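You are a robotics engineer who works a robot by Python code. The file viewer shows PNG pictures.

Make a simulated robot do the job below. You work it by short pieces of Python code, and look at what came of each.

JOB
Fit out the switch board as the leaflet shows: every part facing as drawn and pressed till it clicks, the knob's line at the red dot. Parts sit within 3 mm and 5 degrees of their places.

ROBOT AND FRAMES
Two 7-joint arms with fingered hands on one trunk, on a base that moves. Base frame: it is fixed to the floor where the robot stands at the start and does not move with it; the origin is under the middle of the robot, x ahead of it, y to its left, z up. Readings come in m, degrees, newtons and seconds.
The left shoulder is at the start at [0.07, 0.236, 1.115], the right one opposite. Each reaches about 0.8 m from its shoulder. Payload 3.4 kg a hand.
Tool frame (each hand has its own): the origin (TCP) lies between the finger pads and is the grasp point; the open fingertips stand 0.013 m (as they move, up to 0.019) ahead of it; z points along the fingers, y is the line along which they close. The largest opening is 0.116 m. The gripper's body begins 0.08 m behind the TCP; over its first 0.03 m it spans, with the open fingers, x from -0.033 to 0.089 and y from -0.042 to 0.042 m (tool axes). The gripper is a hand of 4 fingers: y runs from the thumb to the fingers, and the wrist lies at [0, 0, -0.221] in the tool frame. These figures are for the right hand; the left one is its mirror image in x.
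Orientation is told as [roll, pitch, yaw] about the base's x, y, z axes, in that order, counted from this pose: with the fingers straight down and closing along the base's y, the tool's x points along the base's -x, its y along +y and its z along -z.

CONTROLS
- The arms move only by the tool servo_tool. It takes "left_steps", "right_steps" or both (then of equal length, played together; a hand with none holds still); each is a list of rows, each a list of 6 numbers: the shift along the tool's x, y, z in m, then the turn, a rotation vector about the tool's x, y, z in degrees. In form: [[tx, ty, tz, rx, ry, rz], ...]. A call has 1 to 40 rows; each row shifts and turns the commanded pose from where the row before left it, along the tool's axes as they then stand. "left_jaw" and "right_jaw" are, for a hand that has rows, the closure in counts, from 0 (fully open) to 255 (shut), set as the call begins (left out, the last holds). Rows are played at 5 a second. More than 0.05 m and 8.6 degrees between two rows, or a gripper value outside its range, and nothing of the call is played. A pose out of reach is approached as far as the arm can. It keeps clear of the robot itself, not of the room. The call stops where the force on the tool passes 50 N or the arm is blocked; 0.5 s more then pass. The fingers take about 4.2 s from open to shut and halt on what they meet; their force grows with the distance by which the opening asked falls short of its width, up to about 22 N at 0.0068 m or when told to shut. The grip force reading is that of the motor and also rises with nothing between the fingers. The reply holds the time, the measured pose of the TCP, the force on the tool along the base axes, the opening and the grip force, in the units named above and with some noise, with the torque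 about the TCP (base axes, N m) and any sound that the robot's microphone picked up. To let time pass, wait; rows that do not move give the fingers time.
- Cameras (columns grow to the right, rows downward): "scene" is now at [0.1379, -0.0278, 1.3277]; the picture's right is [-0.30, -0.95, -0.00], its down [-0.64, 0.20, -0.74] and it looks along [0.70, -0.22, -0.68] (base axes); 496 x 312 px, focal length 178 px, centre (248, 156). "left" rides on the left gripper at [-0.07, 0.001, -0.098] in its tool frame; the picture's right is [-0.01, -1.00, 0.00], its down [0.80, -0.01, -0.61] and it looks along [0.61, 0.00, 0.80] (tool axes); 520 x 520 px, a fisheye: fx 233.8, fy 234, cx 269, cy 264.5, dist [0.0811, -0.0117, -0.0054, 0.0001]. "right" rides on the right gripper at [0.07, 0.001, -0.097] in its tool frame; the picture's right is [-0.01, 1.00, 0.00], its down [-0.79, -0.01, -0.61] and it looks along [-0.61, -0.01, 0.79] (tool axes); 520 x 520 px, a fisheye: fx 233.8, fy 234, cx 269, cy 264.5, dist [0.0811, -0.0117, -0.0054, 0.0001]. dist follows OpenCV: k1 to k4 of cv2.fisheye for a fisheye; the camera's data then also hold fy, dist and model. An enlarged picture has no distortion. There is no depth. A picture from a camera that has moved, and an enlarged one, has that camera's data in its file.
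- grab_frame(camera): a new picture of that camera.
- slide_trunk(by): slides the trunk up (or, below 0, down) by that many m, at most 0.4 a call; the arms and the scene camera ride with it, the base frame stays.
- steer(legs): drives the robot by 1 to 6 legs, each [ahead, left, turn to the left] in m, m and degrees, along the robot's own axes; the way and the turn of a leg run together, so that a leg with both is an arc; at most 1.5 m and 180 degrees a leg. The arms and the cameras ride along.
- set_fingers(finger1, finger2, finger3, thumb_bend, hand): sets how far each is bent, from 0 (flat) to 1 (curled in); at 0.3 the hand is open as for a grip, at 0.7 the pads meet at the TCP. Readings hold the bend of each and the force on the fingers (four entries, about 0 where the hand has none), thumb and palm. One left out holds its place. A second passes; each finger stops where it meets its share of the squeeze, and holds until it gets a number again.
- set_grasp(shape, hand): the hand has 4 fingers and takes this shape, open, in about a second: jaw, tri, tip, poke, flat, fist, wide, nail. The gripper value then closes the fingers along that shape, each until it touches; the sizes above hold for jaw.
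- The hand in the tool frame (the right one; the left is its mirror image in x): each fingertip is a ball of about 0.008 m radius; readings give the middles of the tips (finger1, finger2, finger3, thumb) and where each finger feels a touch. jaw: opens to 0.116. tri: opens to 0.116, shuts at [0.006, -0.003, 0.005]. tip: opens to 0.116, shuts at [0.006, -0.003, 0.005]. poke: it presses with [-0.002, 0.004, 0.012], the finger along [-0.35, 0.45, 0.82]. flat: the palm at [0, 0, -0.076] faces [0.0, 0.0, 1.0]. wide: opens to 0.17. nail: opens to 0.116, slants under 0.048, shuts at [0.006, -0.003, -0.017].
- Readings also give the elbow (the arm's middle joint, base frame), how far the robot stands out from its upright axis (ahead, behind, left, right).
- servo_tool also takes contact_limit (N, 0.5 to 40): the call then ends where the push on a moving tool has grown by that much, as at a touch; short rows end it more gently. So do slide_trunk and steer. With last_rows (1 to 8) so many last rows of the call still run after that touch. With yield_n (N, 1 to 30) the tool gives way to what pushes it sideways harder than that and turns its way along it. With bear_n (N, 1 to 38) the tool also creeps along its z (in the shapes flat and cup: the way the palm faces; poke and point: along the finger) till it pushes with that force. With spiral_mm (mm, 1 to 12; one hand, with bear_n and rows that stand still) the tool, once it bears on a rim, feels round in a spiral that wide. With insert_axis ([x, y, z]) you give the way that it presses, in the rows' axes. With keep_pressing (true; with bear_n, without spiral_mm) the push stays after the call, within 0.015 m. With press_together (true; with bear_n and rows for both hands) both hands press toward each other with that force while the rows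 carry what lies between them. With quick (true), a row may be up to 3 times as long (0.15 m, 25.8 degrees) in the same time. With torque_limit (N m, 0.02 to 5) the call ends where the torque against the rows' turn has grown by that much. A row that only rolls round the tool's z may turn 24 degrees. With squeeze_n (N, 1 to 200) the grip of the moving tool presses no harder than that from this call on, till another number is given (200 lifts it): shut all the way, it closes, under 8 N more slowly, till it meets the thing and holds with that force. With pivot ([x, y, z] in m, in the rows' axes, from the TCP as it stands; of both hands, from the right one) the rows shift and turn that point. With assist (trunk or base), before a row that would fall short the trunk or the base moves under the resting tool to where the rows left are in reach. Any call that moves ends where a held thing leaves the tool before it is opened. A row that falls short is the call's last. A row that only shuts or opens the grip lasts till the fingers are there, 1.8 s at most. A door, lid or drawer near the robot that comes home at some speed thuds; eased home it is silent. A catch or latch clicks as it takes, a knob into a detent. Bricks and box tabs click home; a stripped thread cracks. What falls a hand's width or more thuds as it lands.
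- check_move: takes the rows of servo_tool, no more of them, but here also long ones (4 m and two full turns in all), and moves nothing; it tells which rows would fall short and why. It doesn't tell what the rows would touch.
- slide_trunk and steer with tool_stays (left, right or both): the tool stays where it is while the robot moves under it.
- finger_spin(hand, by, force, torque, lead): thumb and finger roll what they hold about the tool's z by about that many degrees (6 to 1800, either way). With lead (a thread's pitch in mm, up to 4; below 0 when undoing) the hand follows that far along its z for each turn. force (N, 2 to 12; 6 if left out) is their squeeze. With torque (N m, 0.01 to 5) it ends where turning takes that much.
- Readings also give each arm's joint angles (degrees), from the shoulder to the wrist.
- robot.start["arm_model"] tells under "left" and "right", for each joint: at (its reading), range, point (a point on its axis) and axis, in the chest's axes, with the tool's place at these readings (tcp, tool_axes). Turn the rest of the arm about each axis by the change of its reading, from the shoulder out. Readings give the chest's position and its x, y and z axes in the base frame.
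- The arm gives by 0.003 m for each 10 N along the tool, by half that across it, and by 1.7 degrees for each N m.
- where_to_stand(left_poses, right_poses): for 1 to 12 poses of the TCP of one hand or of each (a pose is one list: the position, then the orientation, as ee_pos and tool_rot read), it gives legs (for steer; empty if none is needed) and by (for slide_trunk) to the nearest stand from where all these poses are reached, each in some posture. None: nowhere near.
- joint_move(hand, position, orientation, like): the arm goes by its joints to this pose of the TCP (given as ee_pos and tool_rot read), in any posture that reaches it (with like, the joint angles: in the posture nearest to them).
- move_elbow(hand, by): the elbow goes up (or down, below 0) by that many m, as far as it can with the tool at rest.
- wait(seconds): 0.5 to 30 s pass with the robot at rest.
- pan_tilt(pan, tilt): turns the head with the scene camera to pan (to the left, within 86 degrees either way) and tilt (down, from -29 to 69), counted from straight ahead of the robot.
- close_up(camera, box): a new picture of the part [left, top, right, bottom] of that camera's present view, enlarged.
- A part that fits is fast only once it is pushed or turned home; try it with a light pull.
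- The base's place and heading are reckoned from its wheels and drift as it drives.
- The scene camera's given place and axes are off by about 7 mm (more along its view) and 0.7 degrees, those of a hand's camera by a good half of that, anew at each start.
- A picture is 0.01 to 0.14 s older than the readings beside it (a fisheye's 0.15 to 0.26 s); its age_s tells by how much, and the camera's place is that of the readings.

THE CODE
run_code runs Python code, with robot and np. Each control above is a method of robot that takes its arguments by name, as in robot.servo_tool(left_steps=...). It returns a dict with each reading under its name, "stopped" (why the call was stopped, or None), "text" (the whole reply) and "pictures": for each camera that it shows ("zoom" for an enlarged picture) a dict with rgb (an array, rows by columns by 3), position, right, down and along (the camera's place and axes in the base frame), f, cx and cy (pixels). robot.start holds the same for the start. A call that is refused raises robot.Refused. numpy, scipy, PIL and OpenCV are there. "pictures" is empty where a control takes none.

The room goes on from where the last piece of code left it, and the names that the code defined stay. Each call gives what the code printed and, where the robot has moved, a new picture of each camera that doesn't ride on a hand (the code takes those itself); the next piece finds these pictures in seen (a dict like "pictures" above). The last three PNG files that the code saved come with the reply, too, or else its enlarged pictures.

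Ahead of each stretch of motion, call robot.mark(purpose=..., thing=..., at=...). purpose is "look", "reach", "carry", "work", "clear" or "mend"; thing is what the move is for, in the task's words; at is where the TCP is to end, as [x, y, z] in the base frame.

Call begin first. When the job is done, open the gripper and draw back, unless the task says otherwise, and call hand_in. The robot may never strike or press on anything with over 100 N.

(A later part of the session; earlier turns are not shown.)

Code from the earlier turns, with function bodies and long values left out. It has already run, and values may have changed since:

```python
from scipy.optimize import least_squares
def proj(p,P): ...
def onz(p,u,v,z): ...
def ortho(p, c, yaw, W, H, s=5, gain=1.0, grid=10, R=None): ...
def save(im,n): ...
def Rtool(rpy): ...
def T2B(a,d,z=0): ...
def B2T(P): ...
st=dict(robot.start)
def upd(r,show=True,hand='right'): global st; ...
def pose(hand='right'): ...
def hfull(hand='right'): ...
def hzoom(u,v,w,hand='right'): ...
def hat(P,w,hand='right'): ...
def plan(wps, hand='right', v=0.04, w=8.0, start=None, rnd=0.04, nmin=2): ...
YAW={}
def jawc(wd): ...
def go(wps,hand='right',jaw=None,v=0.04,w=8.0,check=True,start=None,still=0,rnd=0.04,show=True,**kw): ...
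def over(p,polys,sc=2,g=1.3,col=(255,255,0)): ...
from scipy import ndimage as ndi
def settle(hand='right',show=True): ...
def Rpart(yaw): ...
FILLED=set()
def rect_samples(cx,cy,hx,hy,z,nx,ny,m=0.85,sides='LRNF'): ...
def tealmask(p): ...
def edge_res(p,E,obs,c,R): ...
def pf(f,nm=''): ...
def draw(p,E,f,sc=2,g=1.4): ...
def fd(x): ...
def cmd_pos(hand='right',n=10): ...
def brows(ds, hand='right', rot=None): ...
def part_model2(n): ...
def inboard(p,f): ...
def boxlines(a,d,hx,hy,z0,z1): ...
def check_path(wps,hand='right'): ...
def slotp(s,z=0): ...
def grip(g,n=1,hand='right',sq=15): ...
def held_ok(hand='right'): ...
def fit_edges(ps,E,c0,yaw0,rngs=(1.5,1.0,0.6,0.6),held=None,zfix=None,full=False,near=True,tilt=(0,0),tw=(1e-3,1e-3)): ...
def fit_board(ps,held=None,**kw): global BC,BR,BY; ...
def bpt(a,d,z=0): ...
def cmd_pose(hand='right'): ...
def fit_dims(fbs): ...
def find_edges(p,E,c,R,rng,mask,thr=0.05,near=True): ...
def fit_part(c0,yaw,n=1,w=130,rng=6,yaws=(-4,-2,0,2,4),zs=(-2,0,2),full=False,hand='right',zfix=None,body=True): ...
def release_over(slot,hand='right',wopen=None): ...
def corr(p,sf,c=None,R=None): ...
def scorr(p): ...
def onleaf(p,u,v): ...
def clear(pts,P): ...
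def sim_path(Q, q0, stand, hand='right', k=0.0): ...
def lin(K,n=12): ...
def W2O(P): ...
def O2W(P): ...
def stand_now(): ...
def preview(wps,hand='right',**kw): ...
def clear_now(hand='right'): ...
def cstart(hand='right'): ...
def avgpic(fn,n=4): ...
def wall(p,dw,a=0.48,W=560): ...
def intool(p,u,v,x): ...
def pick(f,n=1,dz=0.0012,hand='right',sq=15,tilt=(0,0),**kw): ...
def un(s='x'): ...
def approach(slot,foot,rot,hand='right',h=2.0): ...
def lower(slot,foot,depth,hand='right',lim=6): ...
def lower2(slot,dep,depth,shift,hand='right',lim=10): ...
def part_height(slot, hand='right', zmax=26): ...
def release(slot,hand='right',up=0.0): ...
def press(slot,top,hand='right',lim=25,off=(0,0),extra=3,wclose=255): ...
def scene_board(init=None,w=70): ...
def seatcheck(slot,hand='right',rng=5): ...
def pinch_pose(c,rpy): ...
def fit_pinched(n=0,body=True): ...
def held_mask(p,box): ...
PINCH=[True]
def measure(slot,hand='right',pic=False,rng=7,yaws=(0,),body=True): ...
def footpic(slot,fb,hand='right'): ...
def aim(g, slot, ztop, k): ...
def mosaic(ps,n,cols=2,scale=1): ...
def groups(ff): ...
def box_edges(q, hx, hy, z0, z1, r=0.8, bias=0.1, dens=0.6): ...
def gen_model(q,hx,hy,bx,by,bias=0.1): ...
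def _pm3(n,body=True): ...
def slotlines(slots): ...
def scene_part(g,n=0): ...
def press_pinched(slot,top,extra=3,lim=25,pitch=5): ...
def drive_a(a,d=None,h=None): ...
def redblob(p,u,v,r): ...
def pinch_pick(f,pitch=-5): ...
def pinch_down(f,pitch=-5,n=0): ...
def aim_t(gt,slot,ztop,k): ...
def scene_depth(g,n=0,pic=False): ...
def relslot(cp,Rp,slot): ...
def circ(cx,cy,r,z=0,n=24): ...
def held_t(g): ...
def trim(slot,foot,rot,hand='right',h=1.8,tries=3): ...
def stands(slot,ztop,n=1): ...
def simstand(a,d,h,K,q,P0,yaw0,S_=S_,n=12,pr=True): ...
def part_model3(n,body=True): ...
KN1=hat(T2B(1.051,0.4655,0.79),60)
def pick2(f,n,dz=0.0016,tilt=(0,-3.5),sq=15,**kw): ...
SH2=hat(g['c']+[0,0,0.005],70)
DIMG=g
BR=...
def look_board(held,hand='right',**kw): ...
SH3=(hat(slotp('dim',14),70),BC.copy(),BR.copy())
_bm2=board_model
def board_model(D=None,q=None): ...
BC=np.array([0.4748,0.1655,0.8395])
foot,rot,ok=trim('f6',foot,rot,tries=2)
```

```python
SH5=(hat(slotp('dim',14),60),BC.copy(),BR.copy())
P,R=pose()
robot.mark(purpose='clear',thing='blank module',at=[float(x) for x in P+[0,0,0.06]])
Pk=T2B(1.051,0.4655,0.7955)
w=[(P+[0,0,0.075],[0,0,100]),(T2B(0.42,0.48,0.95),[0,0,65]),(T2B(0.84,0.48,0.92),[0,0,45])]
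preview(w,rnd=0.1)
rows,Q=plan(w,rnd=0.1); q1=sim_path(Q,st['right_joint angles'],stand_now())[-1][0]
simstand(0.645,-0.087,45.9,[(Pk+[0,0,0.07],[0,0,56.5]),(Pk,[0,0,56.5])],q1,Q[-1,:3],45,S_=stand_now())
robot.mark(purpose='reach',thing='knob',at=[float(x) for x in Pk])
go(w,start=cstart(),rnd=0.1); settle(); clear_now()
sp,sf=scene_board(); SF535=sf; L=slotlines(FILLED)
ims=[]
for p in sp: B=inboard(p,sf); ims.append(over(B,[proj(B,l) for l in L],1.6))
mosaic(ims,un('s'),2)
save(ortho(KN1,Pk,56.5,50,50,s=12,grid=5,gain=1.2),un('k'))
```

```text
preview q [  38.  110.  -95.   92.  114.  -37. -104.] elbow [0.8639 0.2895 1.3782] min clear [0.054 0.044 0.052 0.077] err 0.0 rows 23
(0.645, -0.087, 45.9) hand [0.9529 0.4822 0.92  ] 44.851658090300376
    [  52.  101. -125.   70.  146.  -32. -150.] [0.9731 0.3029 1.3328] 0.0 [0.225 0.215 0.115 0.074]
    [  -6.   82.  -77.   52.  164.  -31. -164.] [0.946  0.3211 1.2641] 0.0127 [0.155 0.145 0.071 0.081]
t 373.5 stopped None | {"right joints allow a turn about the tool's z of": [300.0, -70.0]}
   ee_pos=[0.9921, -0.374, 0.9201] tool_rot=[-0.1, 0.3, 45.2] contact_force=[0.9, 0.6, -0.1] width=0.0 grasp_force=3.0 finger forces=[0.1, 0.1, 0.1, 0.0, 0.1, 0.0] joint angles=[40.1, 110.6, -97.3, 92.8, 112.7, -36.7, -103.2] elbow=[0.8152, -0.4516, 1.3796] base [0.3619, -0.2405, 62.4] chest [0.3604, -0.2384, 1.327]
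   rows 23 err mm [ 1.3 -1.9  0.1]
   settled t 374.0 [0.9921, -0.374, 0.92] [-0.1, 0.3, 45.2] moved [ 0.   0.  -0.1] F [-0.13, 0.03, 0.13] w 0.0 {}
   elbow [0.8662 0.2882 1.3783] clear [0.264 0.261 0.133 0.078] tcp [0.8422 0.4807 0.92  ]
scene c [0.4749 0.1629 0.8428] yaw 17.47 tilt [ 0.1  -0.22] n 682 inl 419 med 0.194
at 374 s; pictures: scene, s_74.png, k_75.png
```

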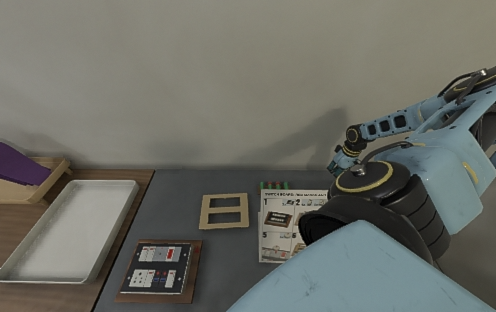

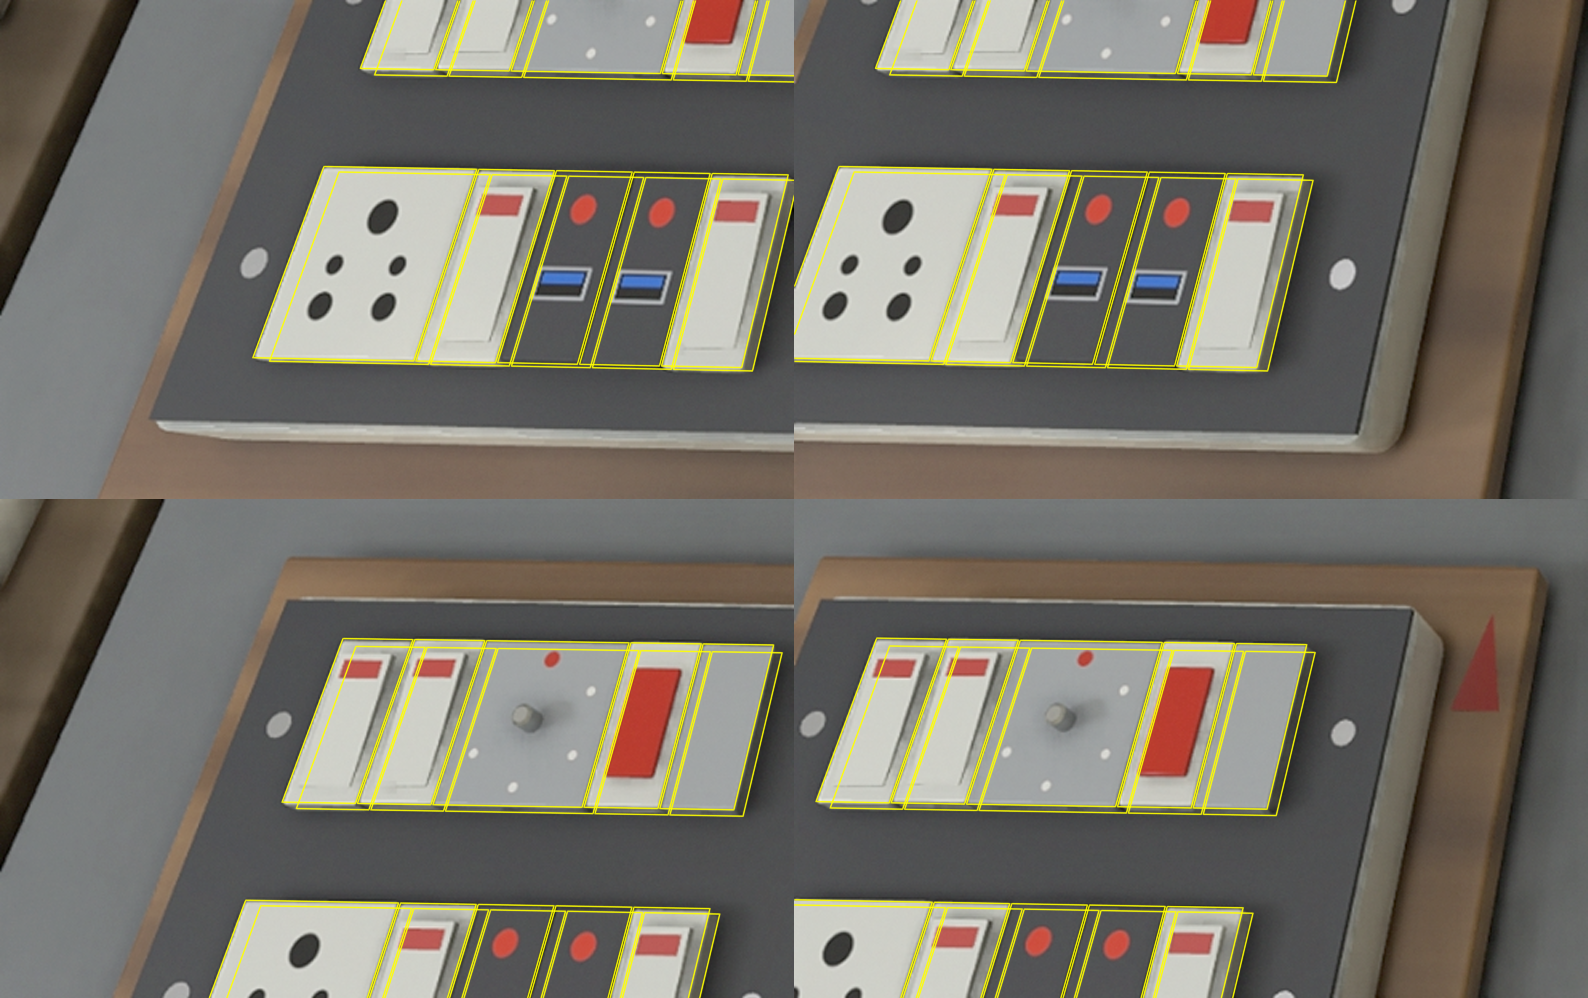

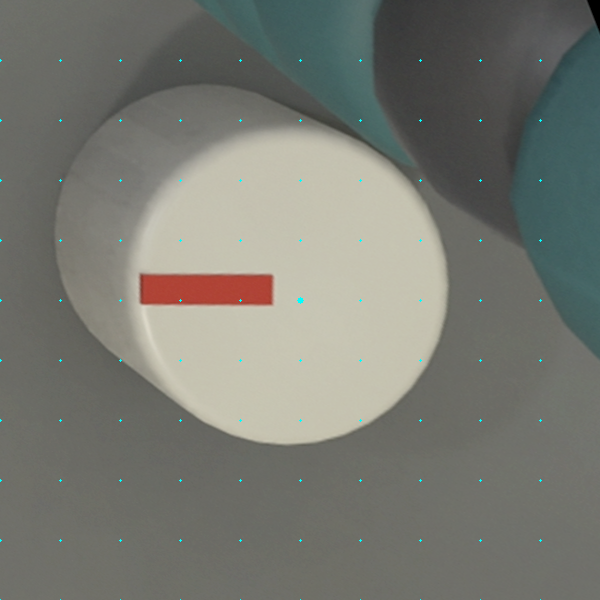

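```python
P,R=pose()
for a in (0.67,0.70,0.73):
    for yw in (30,46.5): simstand(a,-0.087,45.9,[(Pk+[0,0,0.07],[0,0,yw]),(Pk,[0,0,yw])],st['right_joint angles'],P,45,S_=stand_now())
ims=[]
for p,c,Rb in (SH3,SH5):
    o=c+Rb@np.array([0,35,9])/1000; t=np.linspace(0,2*np.pi,40)
    Ls=[o+np.c_[r*np.cos(t),r*np.sin(t),0*t+z]@Rb.T/1000 for r,z in((3,0),(3,9),(2,10))]
    ims.append(over(p,[proj(p,l) for l in Ls],1.3,1.3))
o=DIMG['c']; Rb=DIMG['R']; p=SH2
Ls=[o+np.c_[r*np.cos(t),r*np.sin(t),0*t+z]@Rb.T/1000 for r,z in((3,0),(3,9),(2,10))]+[o+np.c_[18.5*np.cos(k)+r*np.cos(t),18.5*np.sin(k)+r*np.sin(t),0*t]@Rb.T/1000 for k,r in zip(np.radians([0,-60,-120,-180,-240]),[2.3,1.4,1.4,1.4,1.4])]
ims.append(over(p,[proj(p,l) for l in Ls],1.3,1.3))
mosaic(ims,un('sh'),3)
```

```text
(0.67, -0.087, 45.9) hand [0.9809 0.4793 0.92  ] 44.84657342721645
    [  46.  102. -117.   76.  138.  -30. -115.] [0.9977 0.303  1.3393] 0.0 [0.232 0.225 0.119 0.079]
    [  26.   85. -111.   60.  164.  -26. -135.] [0.963  0.3325 1.2768] 0.0219 [0.168 0.158 0.081 0.081]
(0.67, -0.087, 45.9) hand [0.9809 0.4793 0.92  ] 44.84657342721645
    [  49.  102. -119.   76.  137.  -30. -131.] [0.9991 0.3014 1.3385] 0.0 [0.232 0.224 0.119 0.079]
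    [  27.   85. -111.   60.  164.  -26. -151.] [0.9629 0.3326 1.2768] 0.0228 [0.168 0.158 0.081 0.081]
(0.7, -0.087, 45.9) hand [1.0109 0.4793 0.92  ] 44.84657342721645
    [  42.  102. -111.   81.  129.  -29. -104.] [1.0259 0.3047 1.3447] 0.0 [0.238 0.235 0.123 0.088]
    [  41.   86. -122.   66.  155.  -23. -123.] [0.9926 0.335  1.2862] 0.0 [0.181 0.171 0.09  0.081]
(0.7, -0.087, 45.9) hand [1.0109 0.4793 0.92  ] 44.84657342721645
    [  44.  103. -112.   81.  127.  -29. -120.] [1.0272 0.3032 1.3439] 0.0 [0.238 0.235 0.123 0.088]
    [  43.   86. -124.   66.  156.  -23. -140.] [0.9921 0.3355 1.2863] 0.0 [0.181 0.171 0.09  0.081]
(0.73, -0.087, 45.9) hand [1.0409 0.4793 0.92  ] 44.84657342721645
    [  39.  102. -105.   86.  119.  -28.  -94.] [1.0534 0.3074 1.3476] 0.0 [0.243 0.246 0.126 0.092]
    [  37.   88. -113.   72.  138.  -22. -107.] [1.0245 0.3342 1.2908] 0.0 [0.192 0.183 0.097 0.081]
(0.73, -0.087, 45.9) hand [1.0409 0.4793 0.92  ] 44.84657342721645
    [  41.  102. -106.   86.  119.  -29. -110.] [1.0545 0.3062 1.3468] 0.0 [0.243 0.245 0.126 0.092]
    [  39.   88. -115.   72.  138.  -22. -123.] [1.0243 0.3344 1.2909] 0.0 [0.192 0.183 0.097 0.081]
at 374 s; pictures: sh_76.png
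```

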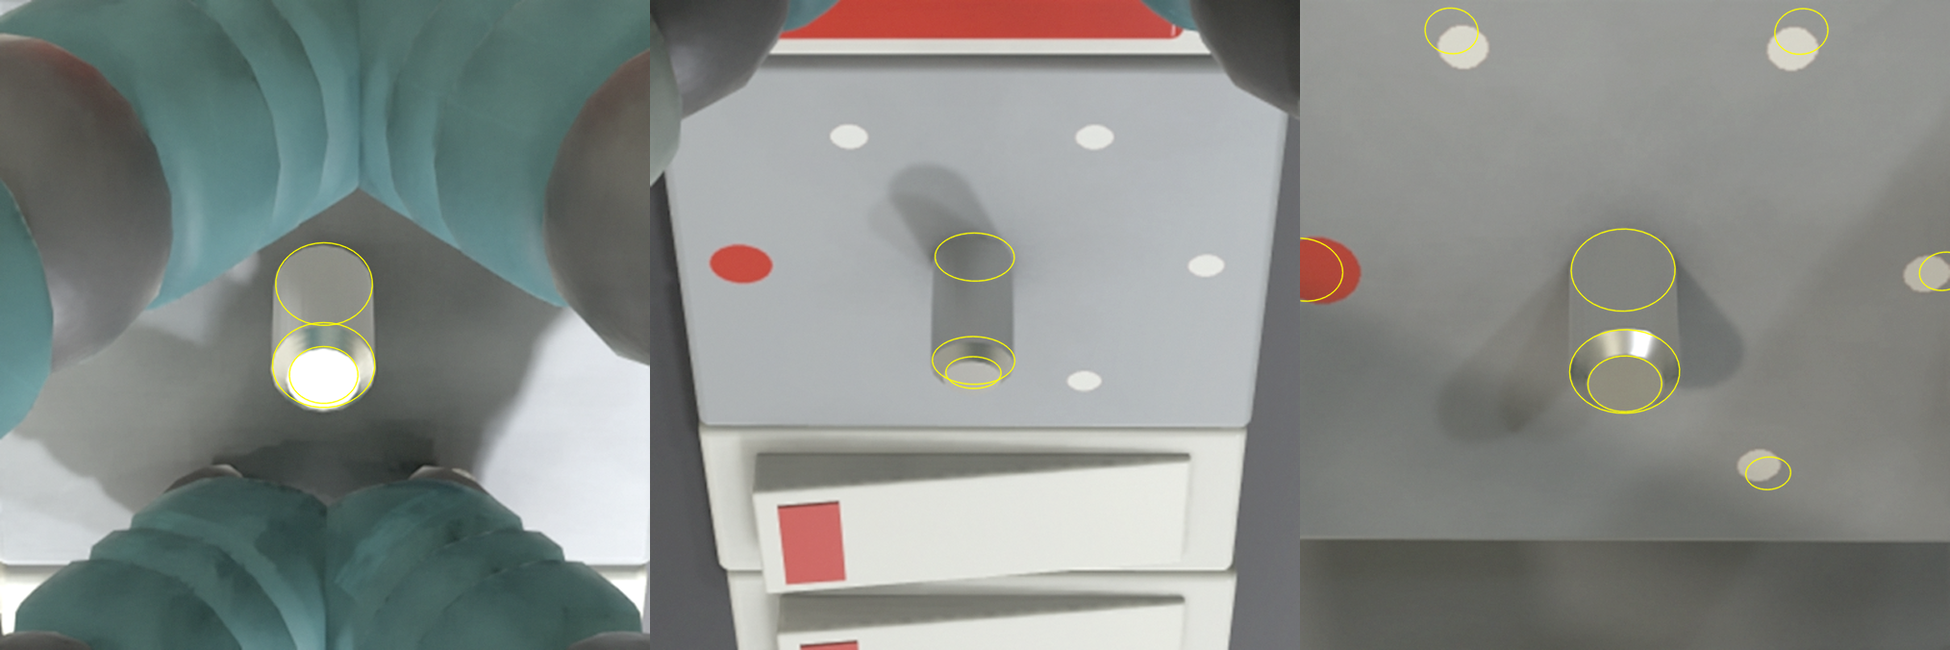

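```python
h0=st['robot x, y, heading'][2]; drive_a(0.722,-0.087); YAW['right']+=st['robot x, y, heading'][2]-h0
r=upd(robot.set_grasp(shape='tri',hand='right')); settle(); print(st['right_fingertips'],st['right_bend']); clear_now()
KN2=hat(Pk,45); H5=hfull()
mosaic([H5['rgb'],KN2['rgb'],ortho(KN2,Pk,56.5,50,50,s=10.4,grid=5,gain=1.2)],un('k'),3)
```

```text
t 376.4 stopped None | {}
   ee_pos=[1.0431, -0.5531, 0.9201] tool_rot=[-0.2, 0.3, 45.2] contact_force=[-0.7, -1.2, -0.2] width=0.0011 grasp_force=2.7 finger forces=[0.0, 0.1, 0.0, 0.0, 0.0, 0.1] joint angles=[40.1, 110.6, -97.3, 92.8, 112.7, -36.7, -103.2] elbow=[0.8712, -0.631, 1.3796] base [0.4099, -0.4209, 62.4] chest [0.4138, -0.4185, 1.3272]
   base [ 0.7218 -0.0908  0.    ]
t 377.3 stopped None | {}
   ee_pos=[1.0443, -0.5543, 0.9202] tool_rot=[-0.1, 0.3, 45.2] contact_force=[0.0, -0.2, -1.0] width=0.1159 grasp_force=0.1 finger forces=[0.0, 0.0, 0.1, 0.0, 0.0, 0.0] joint angles=[40.1, 110.6, -97.3, 92.8, 112.7, -36.7, -103.2] elbow=[0.8712, -0.631, 1.3796] base [0.4099, -0.4209, 62.4] chest [0.4134, -0.419, 1.3273]
   settled t 377.8 [1.0443, -0.5543, 0.9203] [-0.1, 0.3, 45.2] moved [0.  0.  0.1] F [0.31, -0.35, -0.09] w 0.1159 {}
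[[0.0188, 0.0673, 0.0048], [-0.0188, 0.0658, 0.0045], [-0.0192, -0.0661, 0.005], [0.0187, -0.0669, 0.0049]] [0.29, 0.3, 0.3, 0.21]
   elbow [1.0543 0.2878 1.3786] clear [0.264 0.277 0.15  0.099] tcp [1.0299 0.4795 0.9203]
at 378 s; pictures: scene, k_77.png
```

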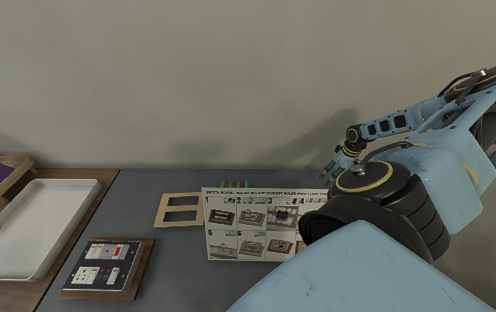

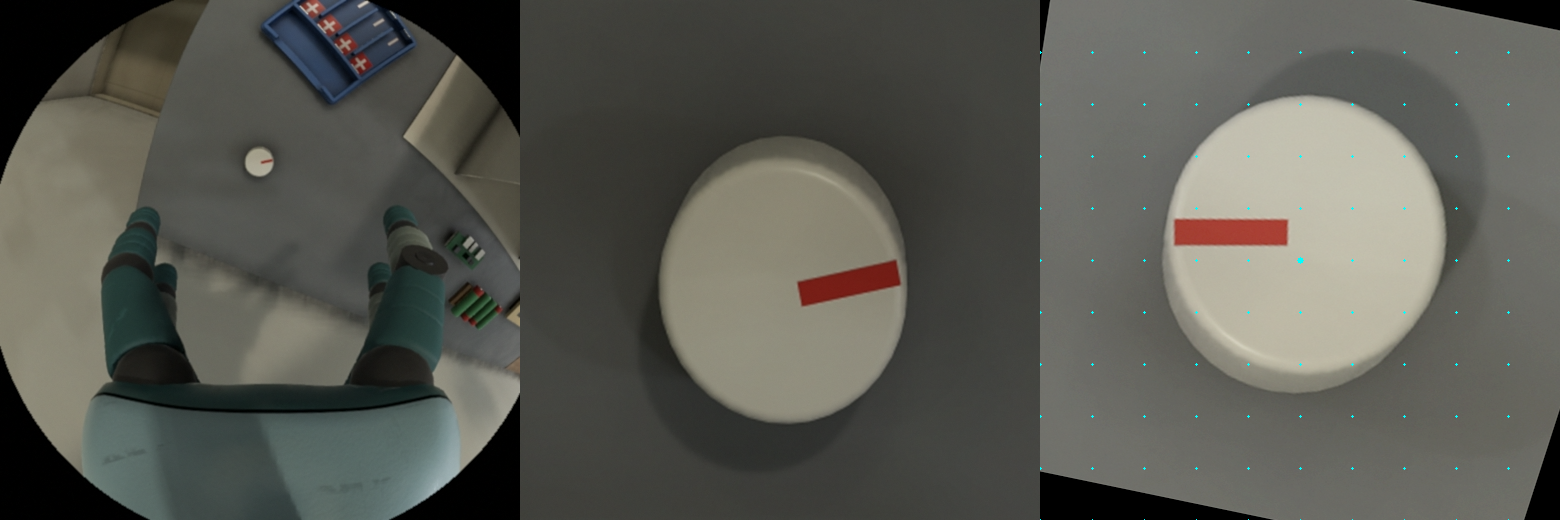

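```python
KD=dict(R=13.5,H=14.0,r=1.0,y0=1.3,y1=12.3,hw=1.25)
def knob_model(q,bottom=True):
    E=[rect_samples(0,(KD['y0']+KD['y1'])/2,KD['hw'],(KD['y1']-KD['y0'])/2,0.05,4,14,0.75)]; r=KD['r']
    for t in np.arange(90)*2*np.pi/90:
        n=np.array([np.cos(t),np.sin(t),0]); tg=np.array([-n[1],n[0],0]); s=(q-n*KD['R'])@n/np.linalg.norm(q)
        if abs(s)<0.04 or (s>0 and not bottom): continue
        m=n*(KD['R']-r)+[0,0,-r if s<0 else -KD['H']+r]; nn=np.cross(tg,q-m); nn/=np.linalg.norm(nn); nn*=np.sign(nn@n)
        E.append([np.r_[m+nn*(r+0.05),nn,tg]])
    return np.vstack(E)
def fit_knob(c0,yaw,w=90,full=False,p=None,zfix=None,bottom=True,find=True,tw=(0.5,0.3)):
    p=hat(c0,w) if p is None else p; c=np.array(c0,float)
    if find:
        im=p['rgb'].astype(float); m=((im[...,0]-im[...,1])/(im.mean(2)+5)>0.5); lab,n=ndi.label(m); u,v=proj(p,c+Rpart(yaw)@[0,0.0068,0])[0]
        cs=[(np.hypot(*(np.array(ndi.center_of_mass(lab==i))[::-1]-[u,v])),i) for i in range(1,n+1) if (lab==i).sum()>250]; vs,us=np.nonzero(lab==min(cs)[1])
        X=np.array([onz(p,a+.5,b+.5,c[2]) for a,b in zip(us[::7],vs[::7])]); d=np.linalg.svd(X-X.mean(0),full_matrices=False)[2][0]; d*=np.sign(d@Rpart(yaw)[:,1]); yaw=yaw+((np.degrees(np.arctan2(d[1],d[0]))-yaw+180)%360-180); c=X.mean(0)-d*0.0068
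    for it in range(2):
        E=knob_model(Rpart(yaw).T@(np.array(p['position'])-c)*1000,bottom); f=fit_edges([p],E,c,yaw,rngs=(1.0,0.7,0.5),full=full,zfix=zfix,tw=tw); c,yaw=f['c'],f['yaw']
    pf(f,'knob'); f['p']=p; P,R=pose(); f['intool']=R.T@(f['c']-P)*1000; print('   in tool',f['intool'].round(2)); return f
k2=fit_knob(Pk,146.5,p=KN2); k1=fit_knob(Pk,146.5,p=KN1); k2=fit_knob(Pk,146.5,p=KN2,zfix=0.7955)
rp=[0,0,46.5]
go([(k2['c']+[0,0,0.04],rp)],start=cstart(),jaw=jawc(0.042),v=0.025); settle(); print(st['right_fingertips'],st['right_bend'])
k3=fit_knob(k2['c'],146.5,w=80)
mosaic([draw(k['p'],k['E'],k,1.2,1.3) for k in (k1,k2,k3)],un('k'),3); save(hfull()['rgb'],un('h'))
```

```text
knob c [ 1.0389 -0.5767  0.7949] yaw 145.43 tilt [0. 0.] n 114 inl 106 med 0.016
   in tool [ 19.06 -11.74 125.54]
knob c [ 1.0369 -0.5774  0.7951] yaw 148.06 tilt [0. 0.] n 117 inl 111 med 0.037
   in tool [ 20.95 -10.8  125.32]
knob c [ 1.0388 -0.5768  0.7955] yaw 145.46 tilt [0. 0.] n 114 inl 106 med 0.035
   in tool [ 19.2  -11.7  124.92]
t 379.8 stopped None | {"right joints allow a turn about the tool's z of": [290.0, -50.0]}
   ee_pos=[1.0395, -0.576, 0.8341] tool_rot=[0.1, 0.1, 46.5] contact_force=[0.1, -0.1, 0.8] width=0.0403 grasp_force=0.0 finger forces=[0.0, 0.0, 0.1, 0.0, 0.0, 0.0] joint angles=[41.3, 96.4, -111.5, 78.9, 127.7, -25.5, -117.1] elbow=[0.893, -0.6028, 1.3242] base [0.4099, -0.4209, 62.4] chest [0.4135, -0.4189, 1.3272]
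   rows 6 err mm [ 0.7  0.8 -1.4]
   settled t 380.3 [1.0396, -0.5759, 0.8341] [0.1, 0.1, 46.5] moved [0.1 0.1 0. ] F [0.52, 0.3, -0.23] w 0.0406 {}
[[0.0184, 0.0277, 0.0052], [-0.0189, 0.0289, 0.0051], [-0.0192, -0.0279, 0.0051], [0.0189, -0.0295, 0.0044]] [0.56, 0.56, 0.56, 0.56]
knob c [ 1.0379 -0.578   0.7931] yaw 144.26 tilt [0. 0.] n 120 inl 112 med 0.029
   in tool [ 2.59 -0.28 41.01]
at 380 s; pictures: scene, k_78.png, h_79.png
```

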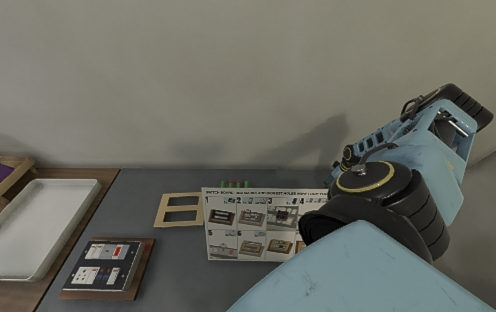

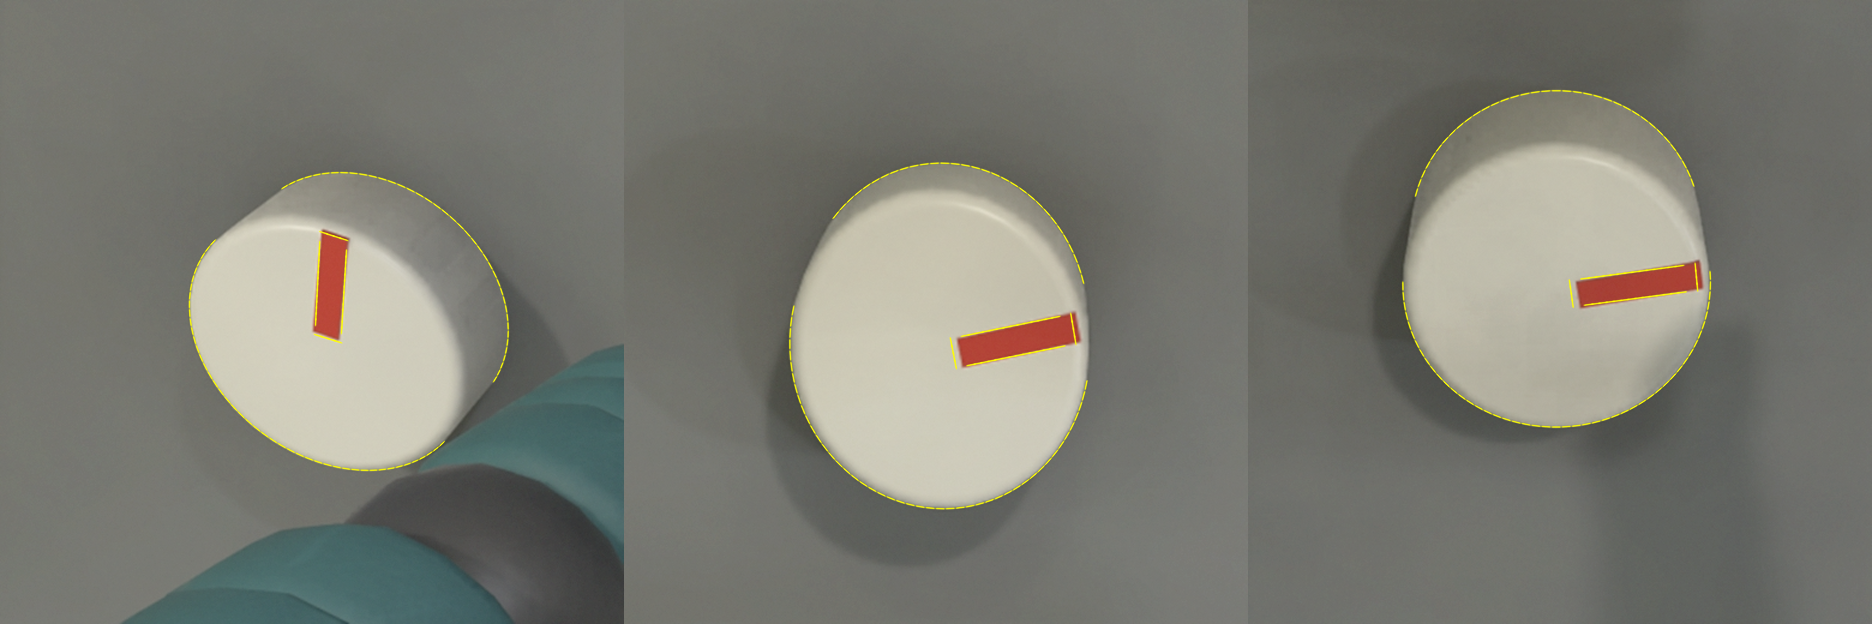

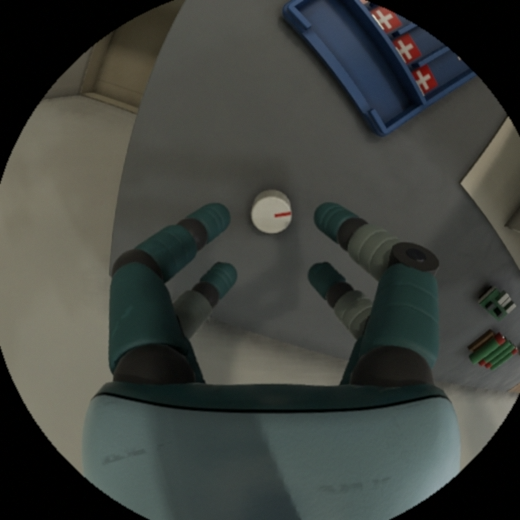

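```python
KD.update(y0=1.9,y1=12.72)
KP=np.array([-0.019,0,0.0045]); rp=[0,0,48]
k3=fit_knob(k3['c'],145,w=80)
T=k3['c']-Rtool(rp)@KP
robot.mark(purpose='reach',thing='knob',at=[float(x) for x in T])
go([(T+[0,0,0.018],rp),(T,rp)],start=cstart(),jaw=jawc(0.038),v=0.015,rnd=0.01,squeeze_n=200); settle()
k4=fit_knob(k3['c'],145,w=100); print(st['right_fingertips'])
mosaic([draw(k4['p'],k4['E'],k4,1.2,1.3),hzoom(270,290,220)['rgb']],un('k'))
```

```text
knob c [ 1.0379 -0.578   0.793 ] yaw 144.32 tilt [0. 0.] n 120 inl 120 med 0.024
   in tool [ 2.58 -0.29 41.09]
t 381.9 stopped None | {"right joints allow a turn about the tool's z of": [310.0, -40.0]}
   ee_pos=[1.0243, -0.5925, 0.7987] tool_rot=[0.1, 0.1, 48.0] contact_force=[0.3, -0.1, -0.5] width=0.0388 grasp_force=0.1 finger forces=[0.0, 0.0, 0.1, 0.0, 0.1, 0.1] joint angles=[39.7, 89.5, -119.3, 73.1, 147.3, -19.5, -133.9] elbow=[0.8996, -0.587, 1.2977] base [0.4099, -0.4209, 62.4] chest [0.4135, -0.4189, 1.3273]
   rows 6 err mm [-0.9 -0.4  1.2]
   settled t 382.4 [1.0243, -0.5927, 0.7986] [0.1, 0.1, 48.0] moved [ 0.  -0.2 -0.1] F [-0.08, 0.18, -0.15] w 0.0388 {}
knob c [ 1.0373 -0.5775  0.7961] yaw 143.07 tilt [0. 0.] n 120 inl 116 med 0.036
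   in tool [-19.96   0.51   2.48]
[[0.0187, 0.0268, 0.0059], [-0.0196, 0.0273, 0.0036], [-0.0188, -0.0265, 0.0048], [0.0192, -0.0273, 0.0043]]
at 382 s; pictures: scene, k_80.png
```

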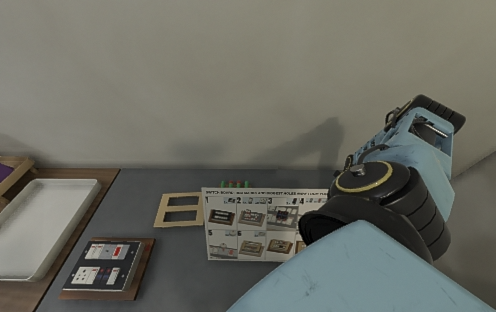

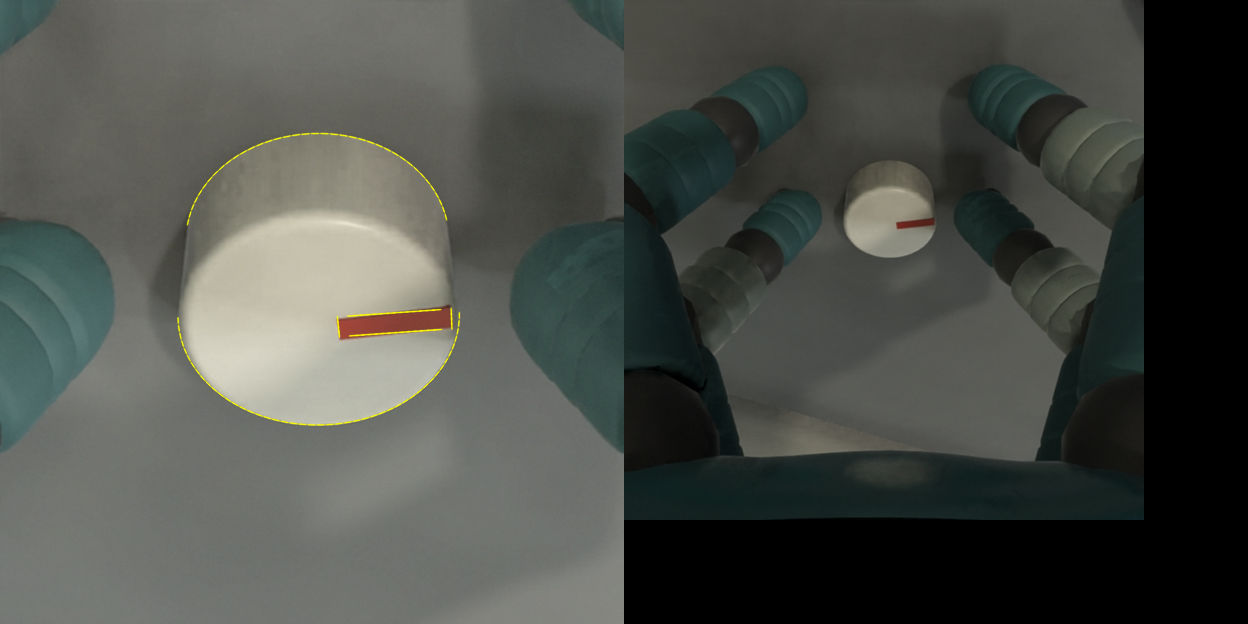

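```python
KD.update(zl=0.2,rb=1.0)
def knob_model(q,bottom=True,D=None,ret=None):
    D=D or KD
    E=[rect_samples(0,(D['y0']+D['y1'])/2,D['hw'],(D['y1']-D['y0'])/2,D['zl'],5,16,0.8)]
    for t in np.arange(90)*2*np.pi/90:
        n=np.array([np.cos(t),np.sin(t),0]); tg=np.array([-n[1],n[0],0]); s=(q-n*13.5)@n/np.linalg.norm(q)
        if abs(s)<0.03 or (s>0 and not bottom): continue
        r=D['r'] if s<0 else D['rb']
        m=n*(D['R']-r)+[0,0,-r if s<0 else -D['H']+r]; nn=np.cross(tg,q-m); nn/=np.linalg.norm(nn); nn*=np.sign(nn@n)
        E.append([np.r_[m+nn*(r+0.03),nn,tg]])
    return np.vstack(E)
KS=[k1,k2,k3,k4]; names=['R','H','r','zl','y0','y1','hw']
qs=[k['R'].T@(np.array(k['p']['position'])-k['c'])*1000 for k in KS]
obs=[find_edges(k['p'],knob_model(q),k['c'],k['R'],0.7,tealmask(k['p']),near=True) for k,q in zip(KS,qs)]
def fun(x):
    D=dict(KD); D.update(zip(names,x[:7])); D['rb']=D['r']; out=[]
    for i,(k,q,o) in enumerate(zip(KS,qs,obs)):
        d=x[11+4*i:15+4*i]; out+= [edge_res(k['p'],knob_model(q,D=D),o,(x[7:10]+d[:3])/1000,Rpart(x[10]+d[3]))/0.08, d/([2.5,2.5,0.8,0.6] if i==0 else [0.8,0.8,0.7,0.3])]
    return np.concatenate(out)
s=least_squares(fun,np.r_[[KD[n] for n in names],k3['c']*1000,145,np.zeros(16)],loss='soft_l1'); print(dict(zip(names,s.x[:7].round(2))),s.x[7:11],s.x[11:].reshape(4,4),np.median(np.abs(s.fun))*0.08)
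KD.update(zip(names,s.x[:7])); KD['rb']=KD['r']
k4=fit_knob(k4['c'],145,w=100); save(draw(k4['p'],k4['E'],k4,1.4,1.3),un('k'))
```

```text
{'R': np.float64(13.43), 'H': np.float64(14.91), 'r': np.float64(1.39), 'zl': np.float64(0.21), 'y0': np.float64(1.92), 'y1': np.float64(12.76), 'hw': np.float64(1.26)} [1037.8764 -577.4409  795.8442  146.1869] [[-1.0137  0.1465 -0.1461  0.4413]
 [ 0.826   0.5873  0.4849  0.0541]
 [-0.0506 -0.6645 -2.0666 -0.0903]
 [-0.5065  0.0227  0.4431 -0.0566]] 0.015596545590107886
knob c [ 1.0373 -0.5775  0.7965] yaw 146.29 tilt [0. 0.] n 126 inl 126 med 0.023
   in tool [-19.97   0.52   2.09]
at 382 s; pictures: k_81.png
```

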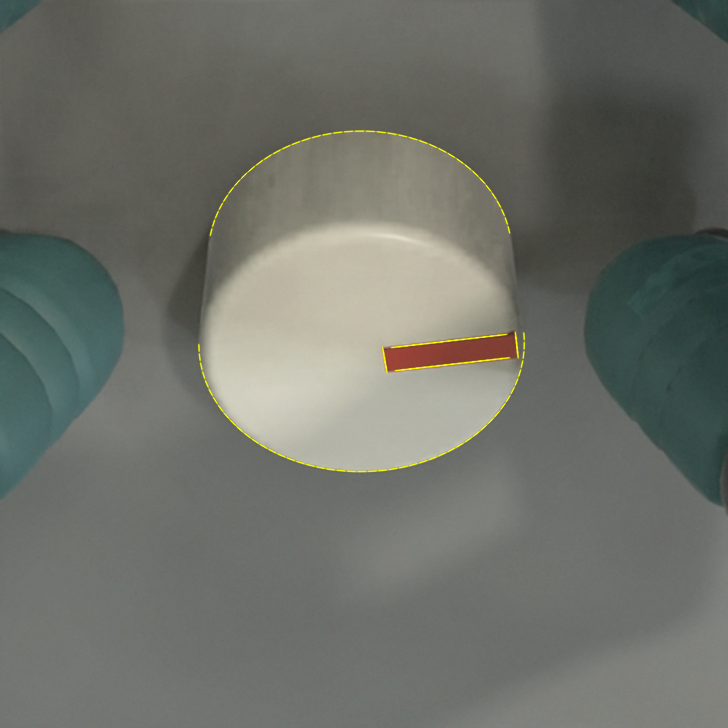

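```python
for n in names+['rb']: KD[n]*=13.5/13.43
upd(robot.set_fingers(hand='right',finger2=0.75,finger3=0.75)); print(st['right_bend'],st['right_fingertips']); PINCH[0]=True
g=fit_knob(k4['c'],146,w=100,full=True); save(draw(g['p'],g['E'],g,1.4,1.3),un('k'))
```

```text
t 383.3 stopped None | {'left_mean force': [0.01, 0.1, -0.09], 'right_mean force': [-0.16, -0.21, -0.03], 'right_touch': [None, [-0.02, 0.014, 0.0036], [-0.0192, -0.0137, 0.0044], None]}
   ee_pos=[1.0244, -0.5927, 0.7987] tool_rot=[0.1, 0.1, 48.0] contact_force=[0.1, 1.2, -0.1] width=0.0393 grasp_force=5.9 finger forces=[0.0, 6.2, 6.5, 0.1, 0.0, 0.0] joint angles=[39.7, 89.5, -119.3, 73.1, 147.2, -19.5, -133.8] elbow=[0.8996, -0.587, 1.2977] base [0.4099, -0.4209, 62.4] chest [0.4135, -0.4189, 1.3272]
[0.57, 0.63, 0.63, 0.56] [[0.0187, 0.0268, 0.0059], [-0.0188, 0.0187, 0.0042], [-0.0194, -0.0187, 0.0047], [0.0192, -0.0273, 0.0043]]
knob c [ 1.0383 -0.577   0.7966] yaw 143.58 tilt [-0.19  0.43] n 106 inl 106 med 0.026
   in tool [-20.97   0.2    2.07]
at 383 s; pictures: scene, k_82.png
```

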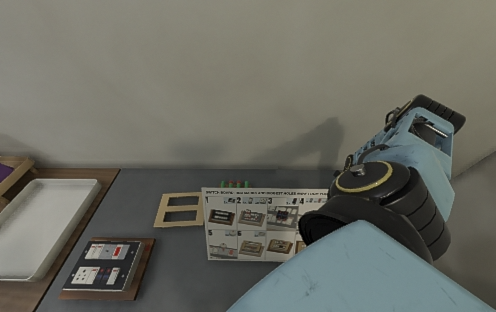

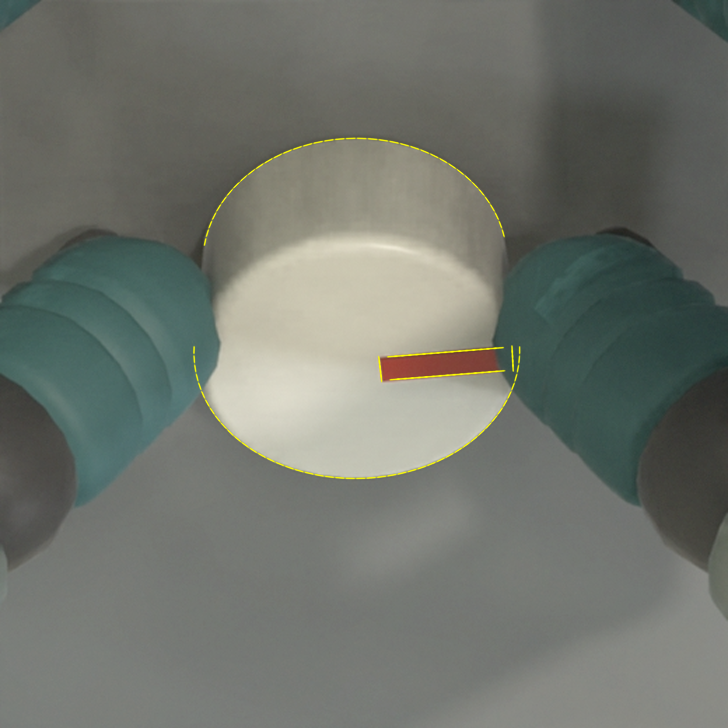

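```python
robot.mark(purpose='carry',thing='knob',at=[float(x) for x in slotp('dim',28)+BR@[-0.02,0,0]])
upd(robot.servo_tool(right_steps=[[0,0,-0.003,0,0,0],[0,0,-0.005,0,0,0]]))
g1=fit_knob(g['c']+[0,0,0.008],144,w=100,full=True); settle()
g=fit_knob(g1['c'],144,w=100,full=True); save(draw(g['p'],g['E'],g,1.4,1.3),un('k')); print(st['right_fingertips'])
```

```text
t 384.2 stopped None | {'right_touch': [None, [-0.02, 0.0142, 0.0041], [-0.0191, -0.0124, 0.0038], None], "right joints allow a turn about the tool's z of": [300.0, -40.0]}
   ee_pos=[1.0257, -0.5926, 0.8051] tool_rot=[0.0, 0.1, 48.0] contact_force=[0.2, -0.6, 0.7] width=0.0393 grasp_force=6.2 finger forces=[0.1, 6.2, 6.4, 0.0, 0.0, 0.1] joint angles=[40.3, 91.3, -118.4, 74.7, 143.1, -20.1, -130.8] elbow=[0.899, -0.5915, 1.3079] base [0.4099, -0.4209, 62.4] chest [0.4133, -0.4189, 1.3272]
knob c [ 1.0396 -0.5767  0.803 ] yaw 143.53 tilt [-0.22  0.45] n 106 inl 106 med 0.023
   in tool [-21.06   0.3    2.11]
   settled t 384.7 [1.026, -0.5924, 0.8053] [0.1, 0.1, 48.0] moved [0.3 0.2 0.2] F [-0.01, 0.1, -0.27] w 0.0393 {}
knob c [ 1.0398 -0.5766  0.8032] yaw 143.42 tilt [-0.19  0.42] n 106 inl 106 med 0.024
   in tool [-21.02   0.33   2.03]
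[[0.0187, 0.0268, 0.0059], [-0.0188, 0.0187, 0.0042], [-0.0194, -0.0187, 0.0047], [0.0192, -0.0273, 0.0043]]
at 385 s; pictures: scene, k_83.png
```

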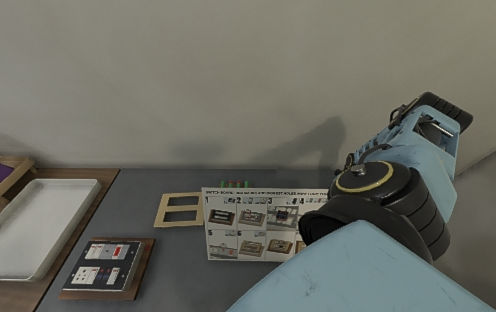

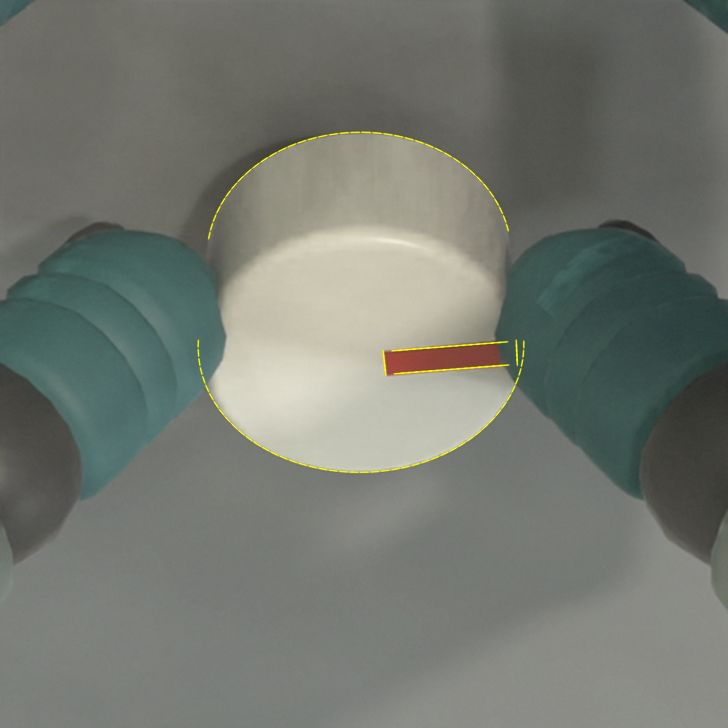

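```python
gt=held_t(g); T,e=aim_t(gt,'dim',50,0); print(T,e,B2T(T))
P,R=pose(); S_=stand_now(); Pv=T2B(1.0,0.48,0.92)
q1=sim_path(lin([(P,st['right_tool_rot']),(P+[0,0,0.06],[0,0,45]),(Pv,[0,0,25])],8),st['right_joint angles'],S_)[-1][0]
Pc=np.array([0.75,0.04,0.80]); print(B2T(Pc))
for a in (0.52,0.46,0.40,0.36):
    simstand(a,-0.087,45.9,[(T2B(0.42,0.47,0.95),[0,0,-10]),(T,e),(T-[0,0,0.025],e),(T+[0,0,0.05],e),(Pc+[0,0,0.08],[0,0,-70]),(Pc,[0,0,-70]),(Pc+[0,0,0.1],[0,0,-70]),(BC+[0,0,0.06],[0,0,-73]),(BC+[0,0,0.01],[0,0,-73]),(bpt(85,0,20),[0,0,-73]),(bpt(-85,0,20),[0,0,-73])],q1,Pv,25,S_=S_)
```

```text
[0.5052 0.1971 0.8914] [  0.3288  -0.3001 -77.8912] [0.1564 0.176  0.8914]
[0.3765 0.3661 0.8   ]
(0.52, -0.087, 45.9) hand [0.8007 0.4791 0.92  ] 24.838847852732414
    [ 45.  60. -61.  95.  69. -81.  13.] [0.7044 0.3758 1.2279] 0.0 [0.127 0.117 0.126 0.074]
    [ 46.  -6. -68.  60.  40. -87. 109.] [0.4523 0.2321 1.1499] 0.0 [0.038 0.028 0.038 0.107]
    [ 45.  -7. -69.  55.  40. -83. 107.] [0.4502 0.2233 1.1471] 0.0 [0.091 0.081 0.091 0.316]
    [ 49.  -4. -66.  68.  42. -95. 111.] [0.4517 0.2453 1.1587] 0.0 [0.089 0.079 0.089 0.316]
    [ 32.  47. -58.  99.  52. -82.  87.] [0.6744 0.346  1.1633] 0.0 [0.029 0.019 0.029 0.094]
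    [ 29.  40. -62.  85.  48. -71.  83.] [0.6555 0.3271 1.1379] 0.0 [ 0.029  0.019 -0.013  0.094]
    [ 33.  48. -57. 102.  54. -84.  88.] [0.6772 0.35   1.1694] 0.0 [ 0.029  0.019 -0.013  0.094]
    [ 43.  -3. -70.  72.  39. -92. 111.] [0.4678 0.2328 1.1355] 0.0 [0.022 0.012 0.022 0.094]
    [ 41.  -6. -72.  62.  37. -83. 108.] [0.4668 0.2179 1.1291] 0.0 [0.075 0.065 0.075 0.297]
    [ 33.  12. -74.  91.  35. -90. 116.] [0.5426 0.2603 1.1043] 0.0 [0.023 0.013 0.023 0.215]
    [ 60. -23. -67.   2.  47. -63.  86.] [0.3896 0.1845 1.2167] 0.1816 [0.023 0.013 0.023 0.215]
(0.46, -0.087, 45.9) hand [0.7407 0.4791 0.92  ] 24.838847852732414
    [ 41.  72. -61. 103.  73. -75.  11.] [0.6939 0.3667 1.2568] 0.0 [0.153 0.143 0.135 0.074]
    [ 41.   7. -70.  82.  40. -92. 115.] [0.4463 0.2644 1.1258] 0.0 [0.029 0.019 0.029 0.107]
    [ 39.   6. -71.  78.  39. -88. 114.] [0.4465 0.258  1.1216] 0.0 [0.061 0.051 0.061 0.316]
    [ 43.   8. -67.  89.  43. -99. 117.] [0.4421 0.2743 1.1357] 0.0 [0.061 0.051 0.061 0.316]
    [ 27.  59. -58. 109.  54. -76.  88.] [0.6674 0.3492 1.1911] 0.0 [0.024 0.014 0.024 0.094]
    [ 24.  51. -62.  94.  49. -67.  84.] [0.647  0.3334 1.1583] 0.0 [ 0.05   0.04  -0.002  0.094]
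    [ 28.  61. -57. 112.  56. -78.  88.] [0.671  0.3523 1.199 ] 0.0 [ 0.05   0.04  -0.002  0.094]
    [ 37.   8. -71.  90.  38. -95. 116.] [0.4585 0.2587 1.115 ] 0.0 [0.014 0.004 0.014 0.094]
    [ 35.   7. -74.  82.  35. -88. 114.] [0.4607 0.2475 1.1074] 0.0 [0.05  0.04  0.05  0.297]
    [ 29.  22. -75. 105.  33. -91. 119.] [0.5346 0.2783 1.1002] 0.0 [ 0.008 -0.002  0.008  0.215]
    [ 44. -11. -71.  53.  38. -82. 106.] [0.3839 0.2036 1.1445] 0.0 [ 0.008 -0.002  0.008  0.215]
(0.4, -0.087, 45.9) hand [0.6807 0.4791 0.92  ] 24.838847852732414
    [ 37.  84. -62. 108.  77. -67.   7.] [0.6728 0.3518 1.2942] 0.0 [0.187 0.177 0.135 0.075]
    [ 36.  18. -71.  98.  40. -94. 119.] [0.4387 0.2869 1.1158] 0.0 [0.032 0.022 0.032 0.107]
    [ 35.  18. -72.  94.  38. -90. 118.] [0.4398 0.2814 1.1114] 0.0 [0.049 0.039 0.049 0.316]
    [  38.   19.  -68.  105.   43. -102.  122.] [0.4325 0.2956 1.125 ] 0.0 [0.049 0.039 0.049 0.316]
    [ 22.  72. -60. 116.  57. -67.  88.] [0.6512 0.3482 1.2324] 0.0 [0.028 0.018 0.028 0.094]
    [ 19.  62. -64. 101.  50. -60.  85.] [0.6296 0.3369 1.1888] 0.0 [0.081 0.071 0.013 0.094]
    [ 23.  74. -58. 119.  59. -69.  88.] [0.6556 0.3498 1.2431] 0.0 [0.081 0.071 0.013 0.094]
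    [ 32.  18. -72. 106.  36. -97. 120.] [0.4497 0.2768 1.1051] 0.0 [0.014 0.004 0.014 0.094]
    [ 30.  18. -75.  98.  33. -89. 117.] [0.4535 0.2672 1.098 ] 0.0 [0.039 0.029 0.039 0.297]
    [ 23.  33. -76. 117.  30. -90. 122.] [0.5271 0.2912 1.1059] 0.0 [ 0.004 -0.006  0.004  0.215]
    [ 37.   2. -72.  77.  36. -88. 112.] [0.379  0.238  1.1149] 0.0 [ 0.004 -0.006  0.004  0.215]
(0.36, -0.087, 45.9) hand [0.6407 0.4791 0.92  ] 24.838847852732414
    [ 34.  92. -64. 110.  81. -61.   3.] [0.6516 0.3398 1.3208] 0.0 [0.212 0.202 0.135 0.075]
    [ 33.  25. -71. 108.  39. -94. 122.] [0.4338 0.2985 1.1151] 0.0 [0.039 0.029 0.039 0.107]
    [ 31.  25. -73. 104.  37. -90. 121.] [0.4351 0.2933 1.1108] 0.0 [0.049 0.039 0.049 0.316]
    [  35.   26.  -68.  114.   43. -102.  124.] [0.427  0.3071 1.1236] 0.0 [0.049 0.039 0.049 0.316]
    [ 19.  80. -62. 119.  58. -60.  87.] [0.6331 0.3451 1.2648] 0.0 [0.037 0.027 0.037 0.094]
    [ 17.  69. -65. 104.  51. -54.  85.] [0.6121 0.338  1.2129] 0.0 [0.105 0.095 0.025 0.094]
    [ 20.  83. -60. 122.  60. -62.  87.] [0.6374 0.3453 1.2778] 0.0 [0.105 0.095 0.025 0.094]
    [ 28.  25. -72. 114.  35. -98. 121.] [0.4448 0.2858 1.1037] 0.0 [0.019 0.009 0.019 0.094]
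    [ 26.  24. -75. 106.  31. -90. 119.] [0.4489 0.2768 1.0972] 0.0 [0.037 0.027 0.037 0.297]
    [ 20.  40. -77. 123.  28. -88. 123.] [0.5223 0.2976 1.1156] 0.0 [ 0.008 -0.002  0.008  0.215]
    [ 33.  10. -73.  88.  35. -90. 115.] [0.3745 0.2529 1.1036] 0.0 [ 0.008 -0.002  0.008  0.215]
at 385 s; pictures: none, as the robot has not moved
```

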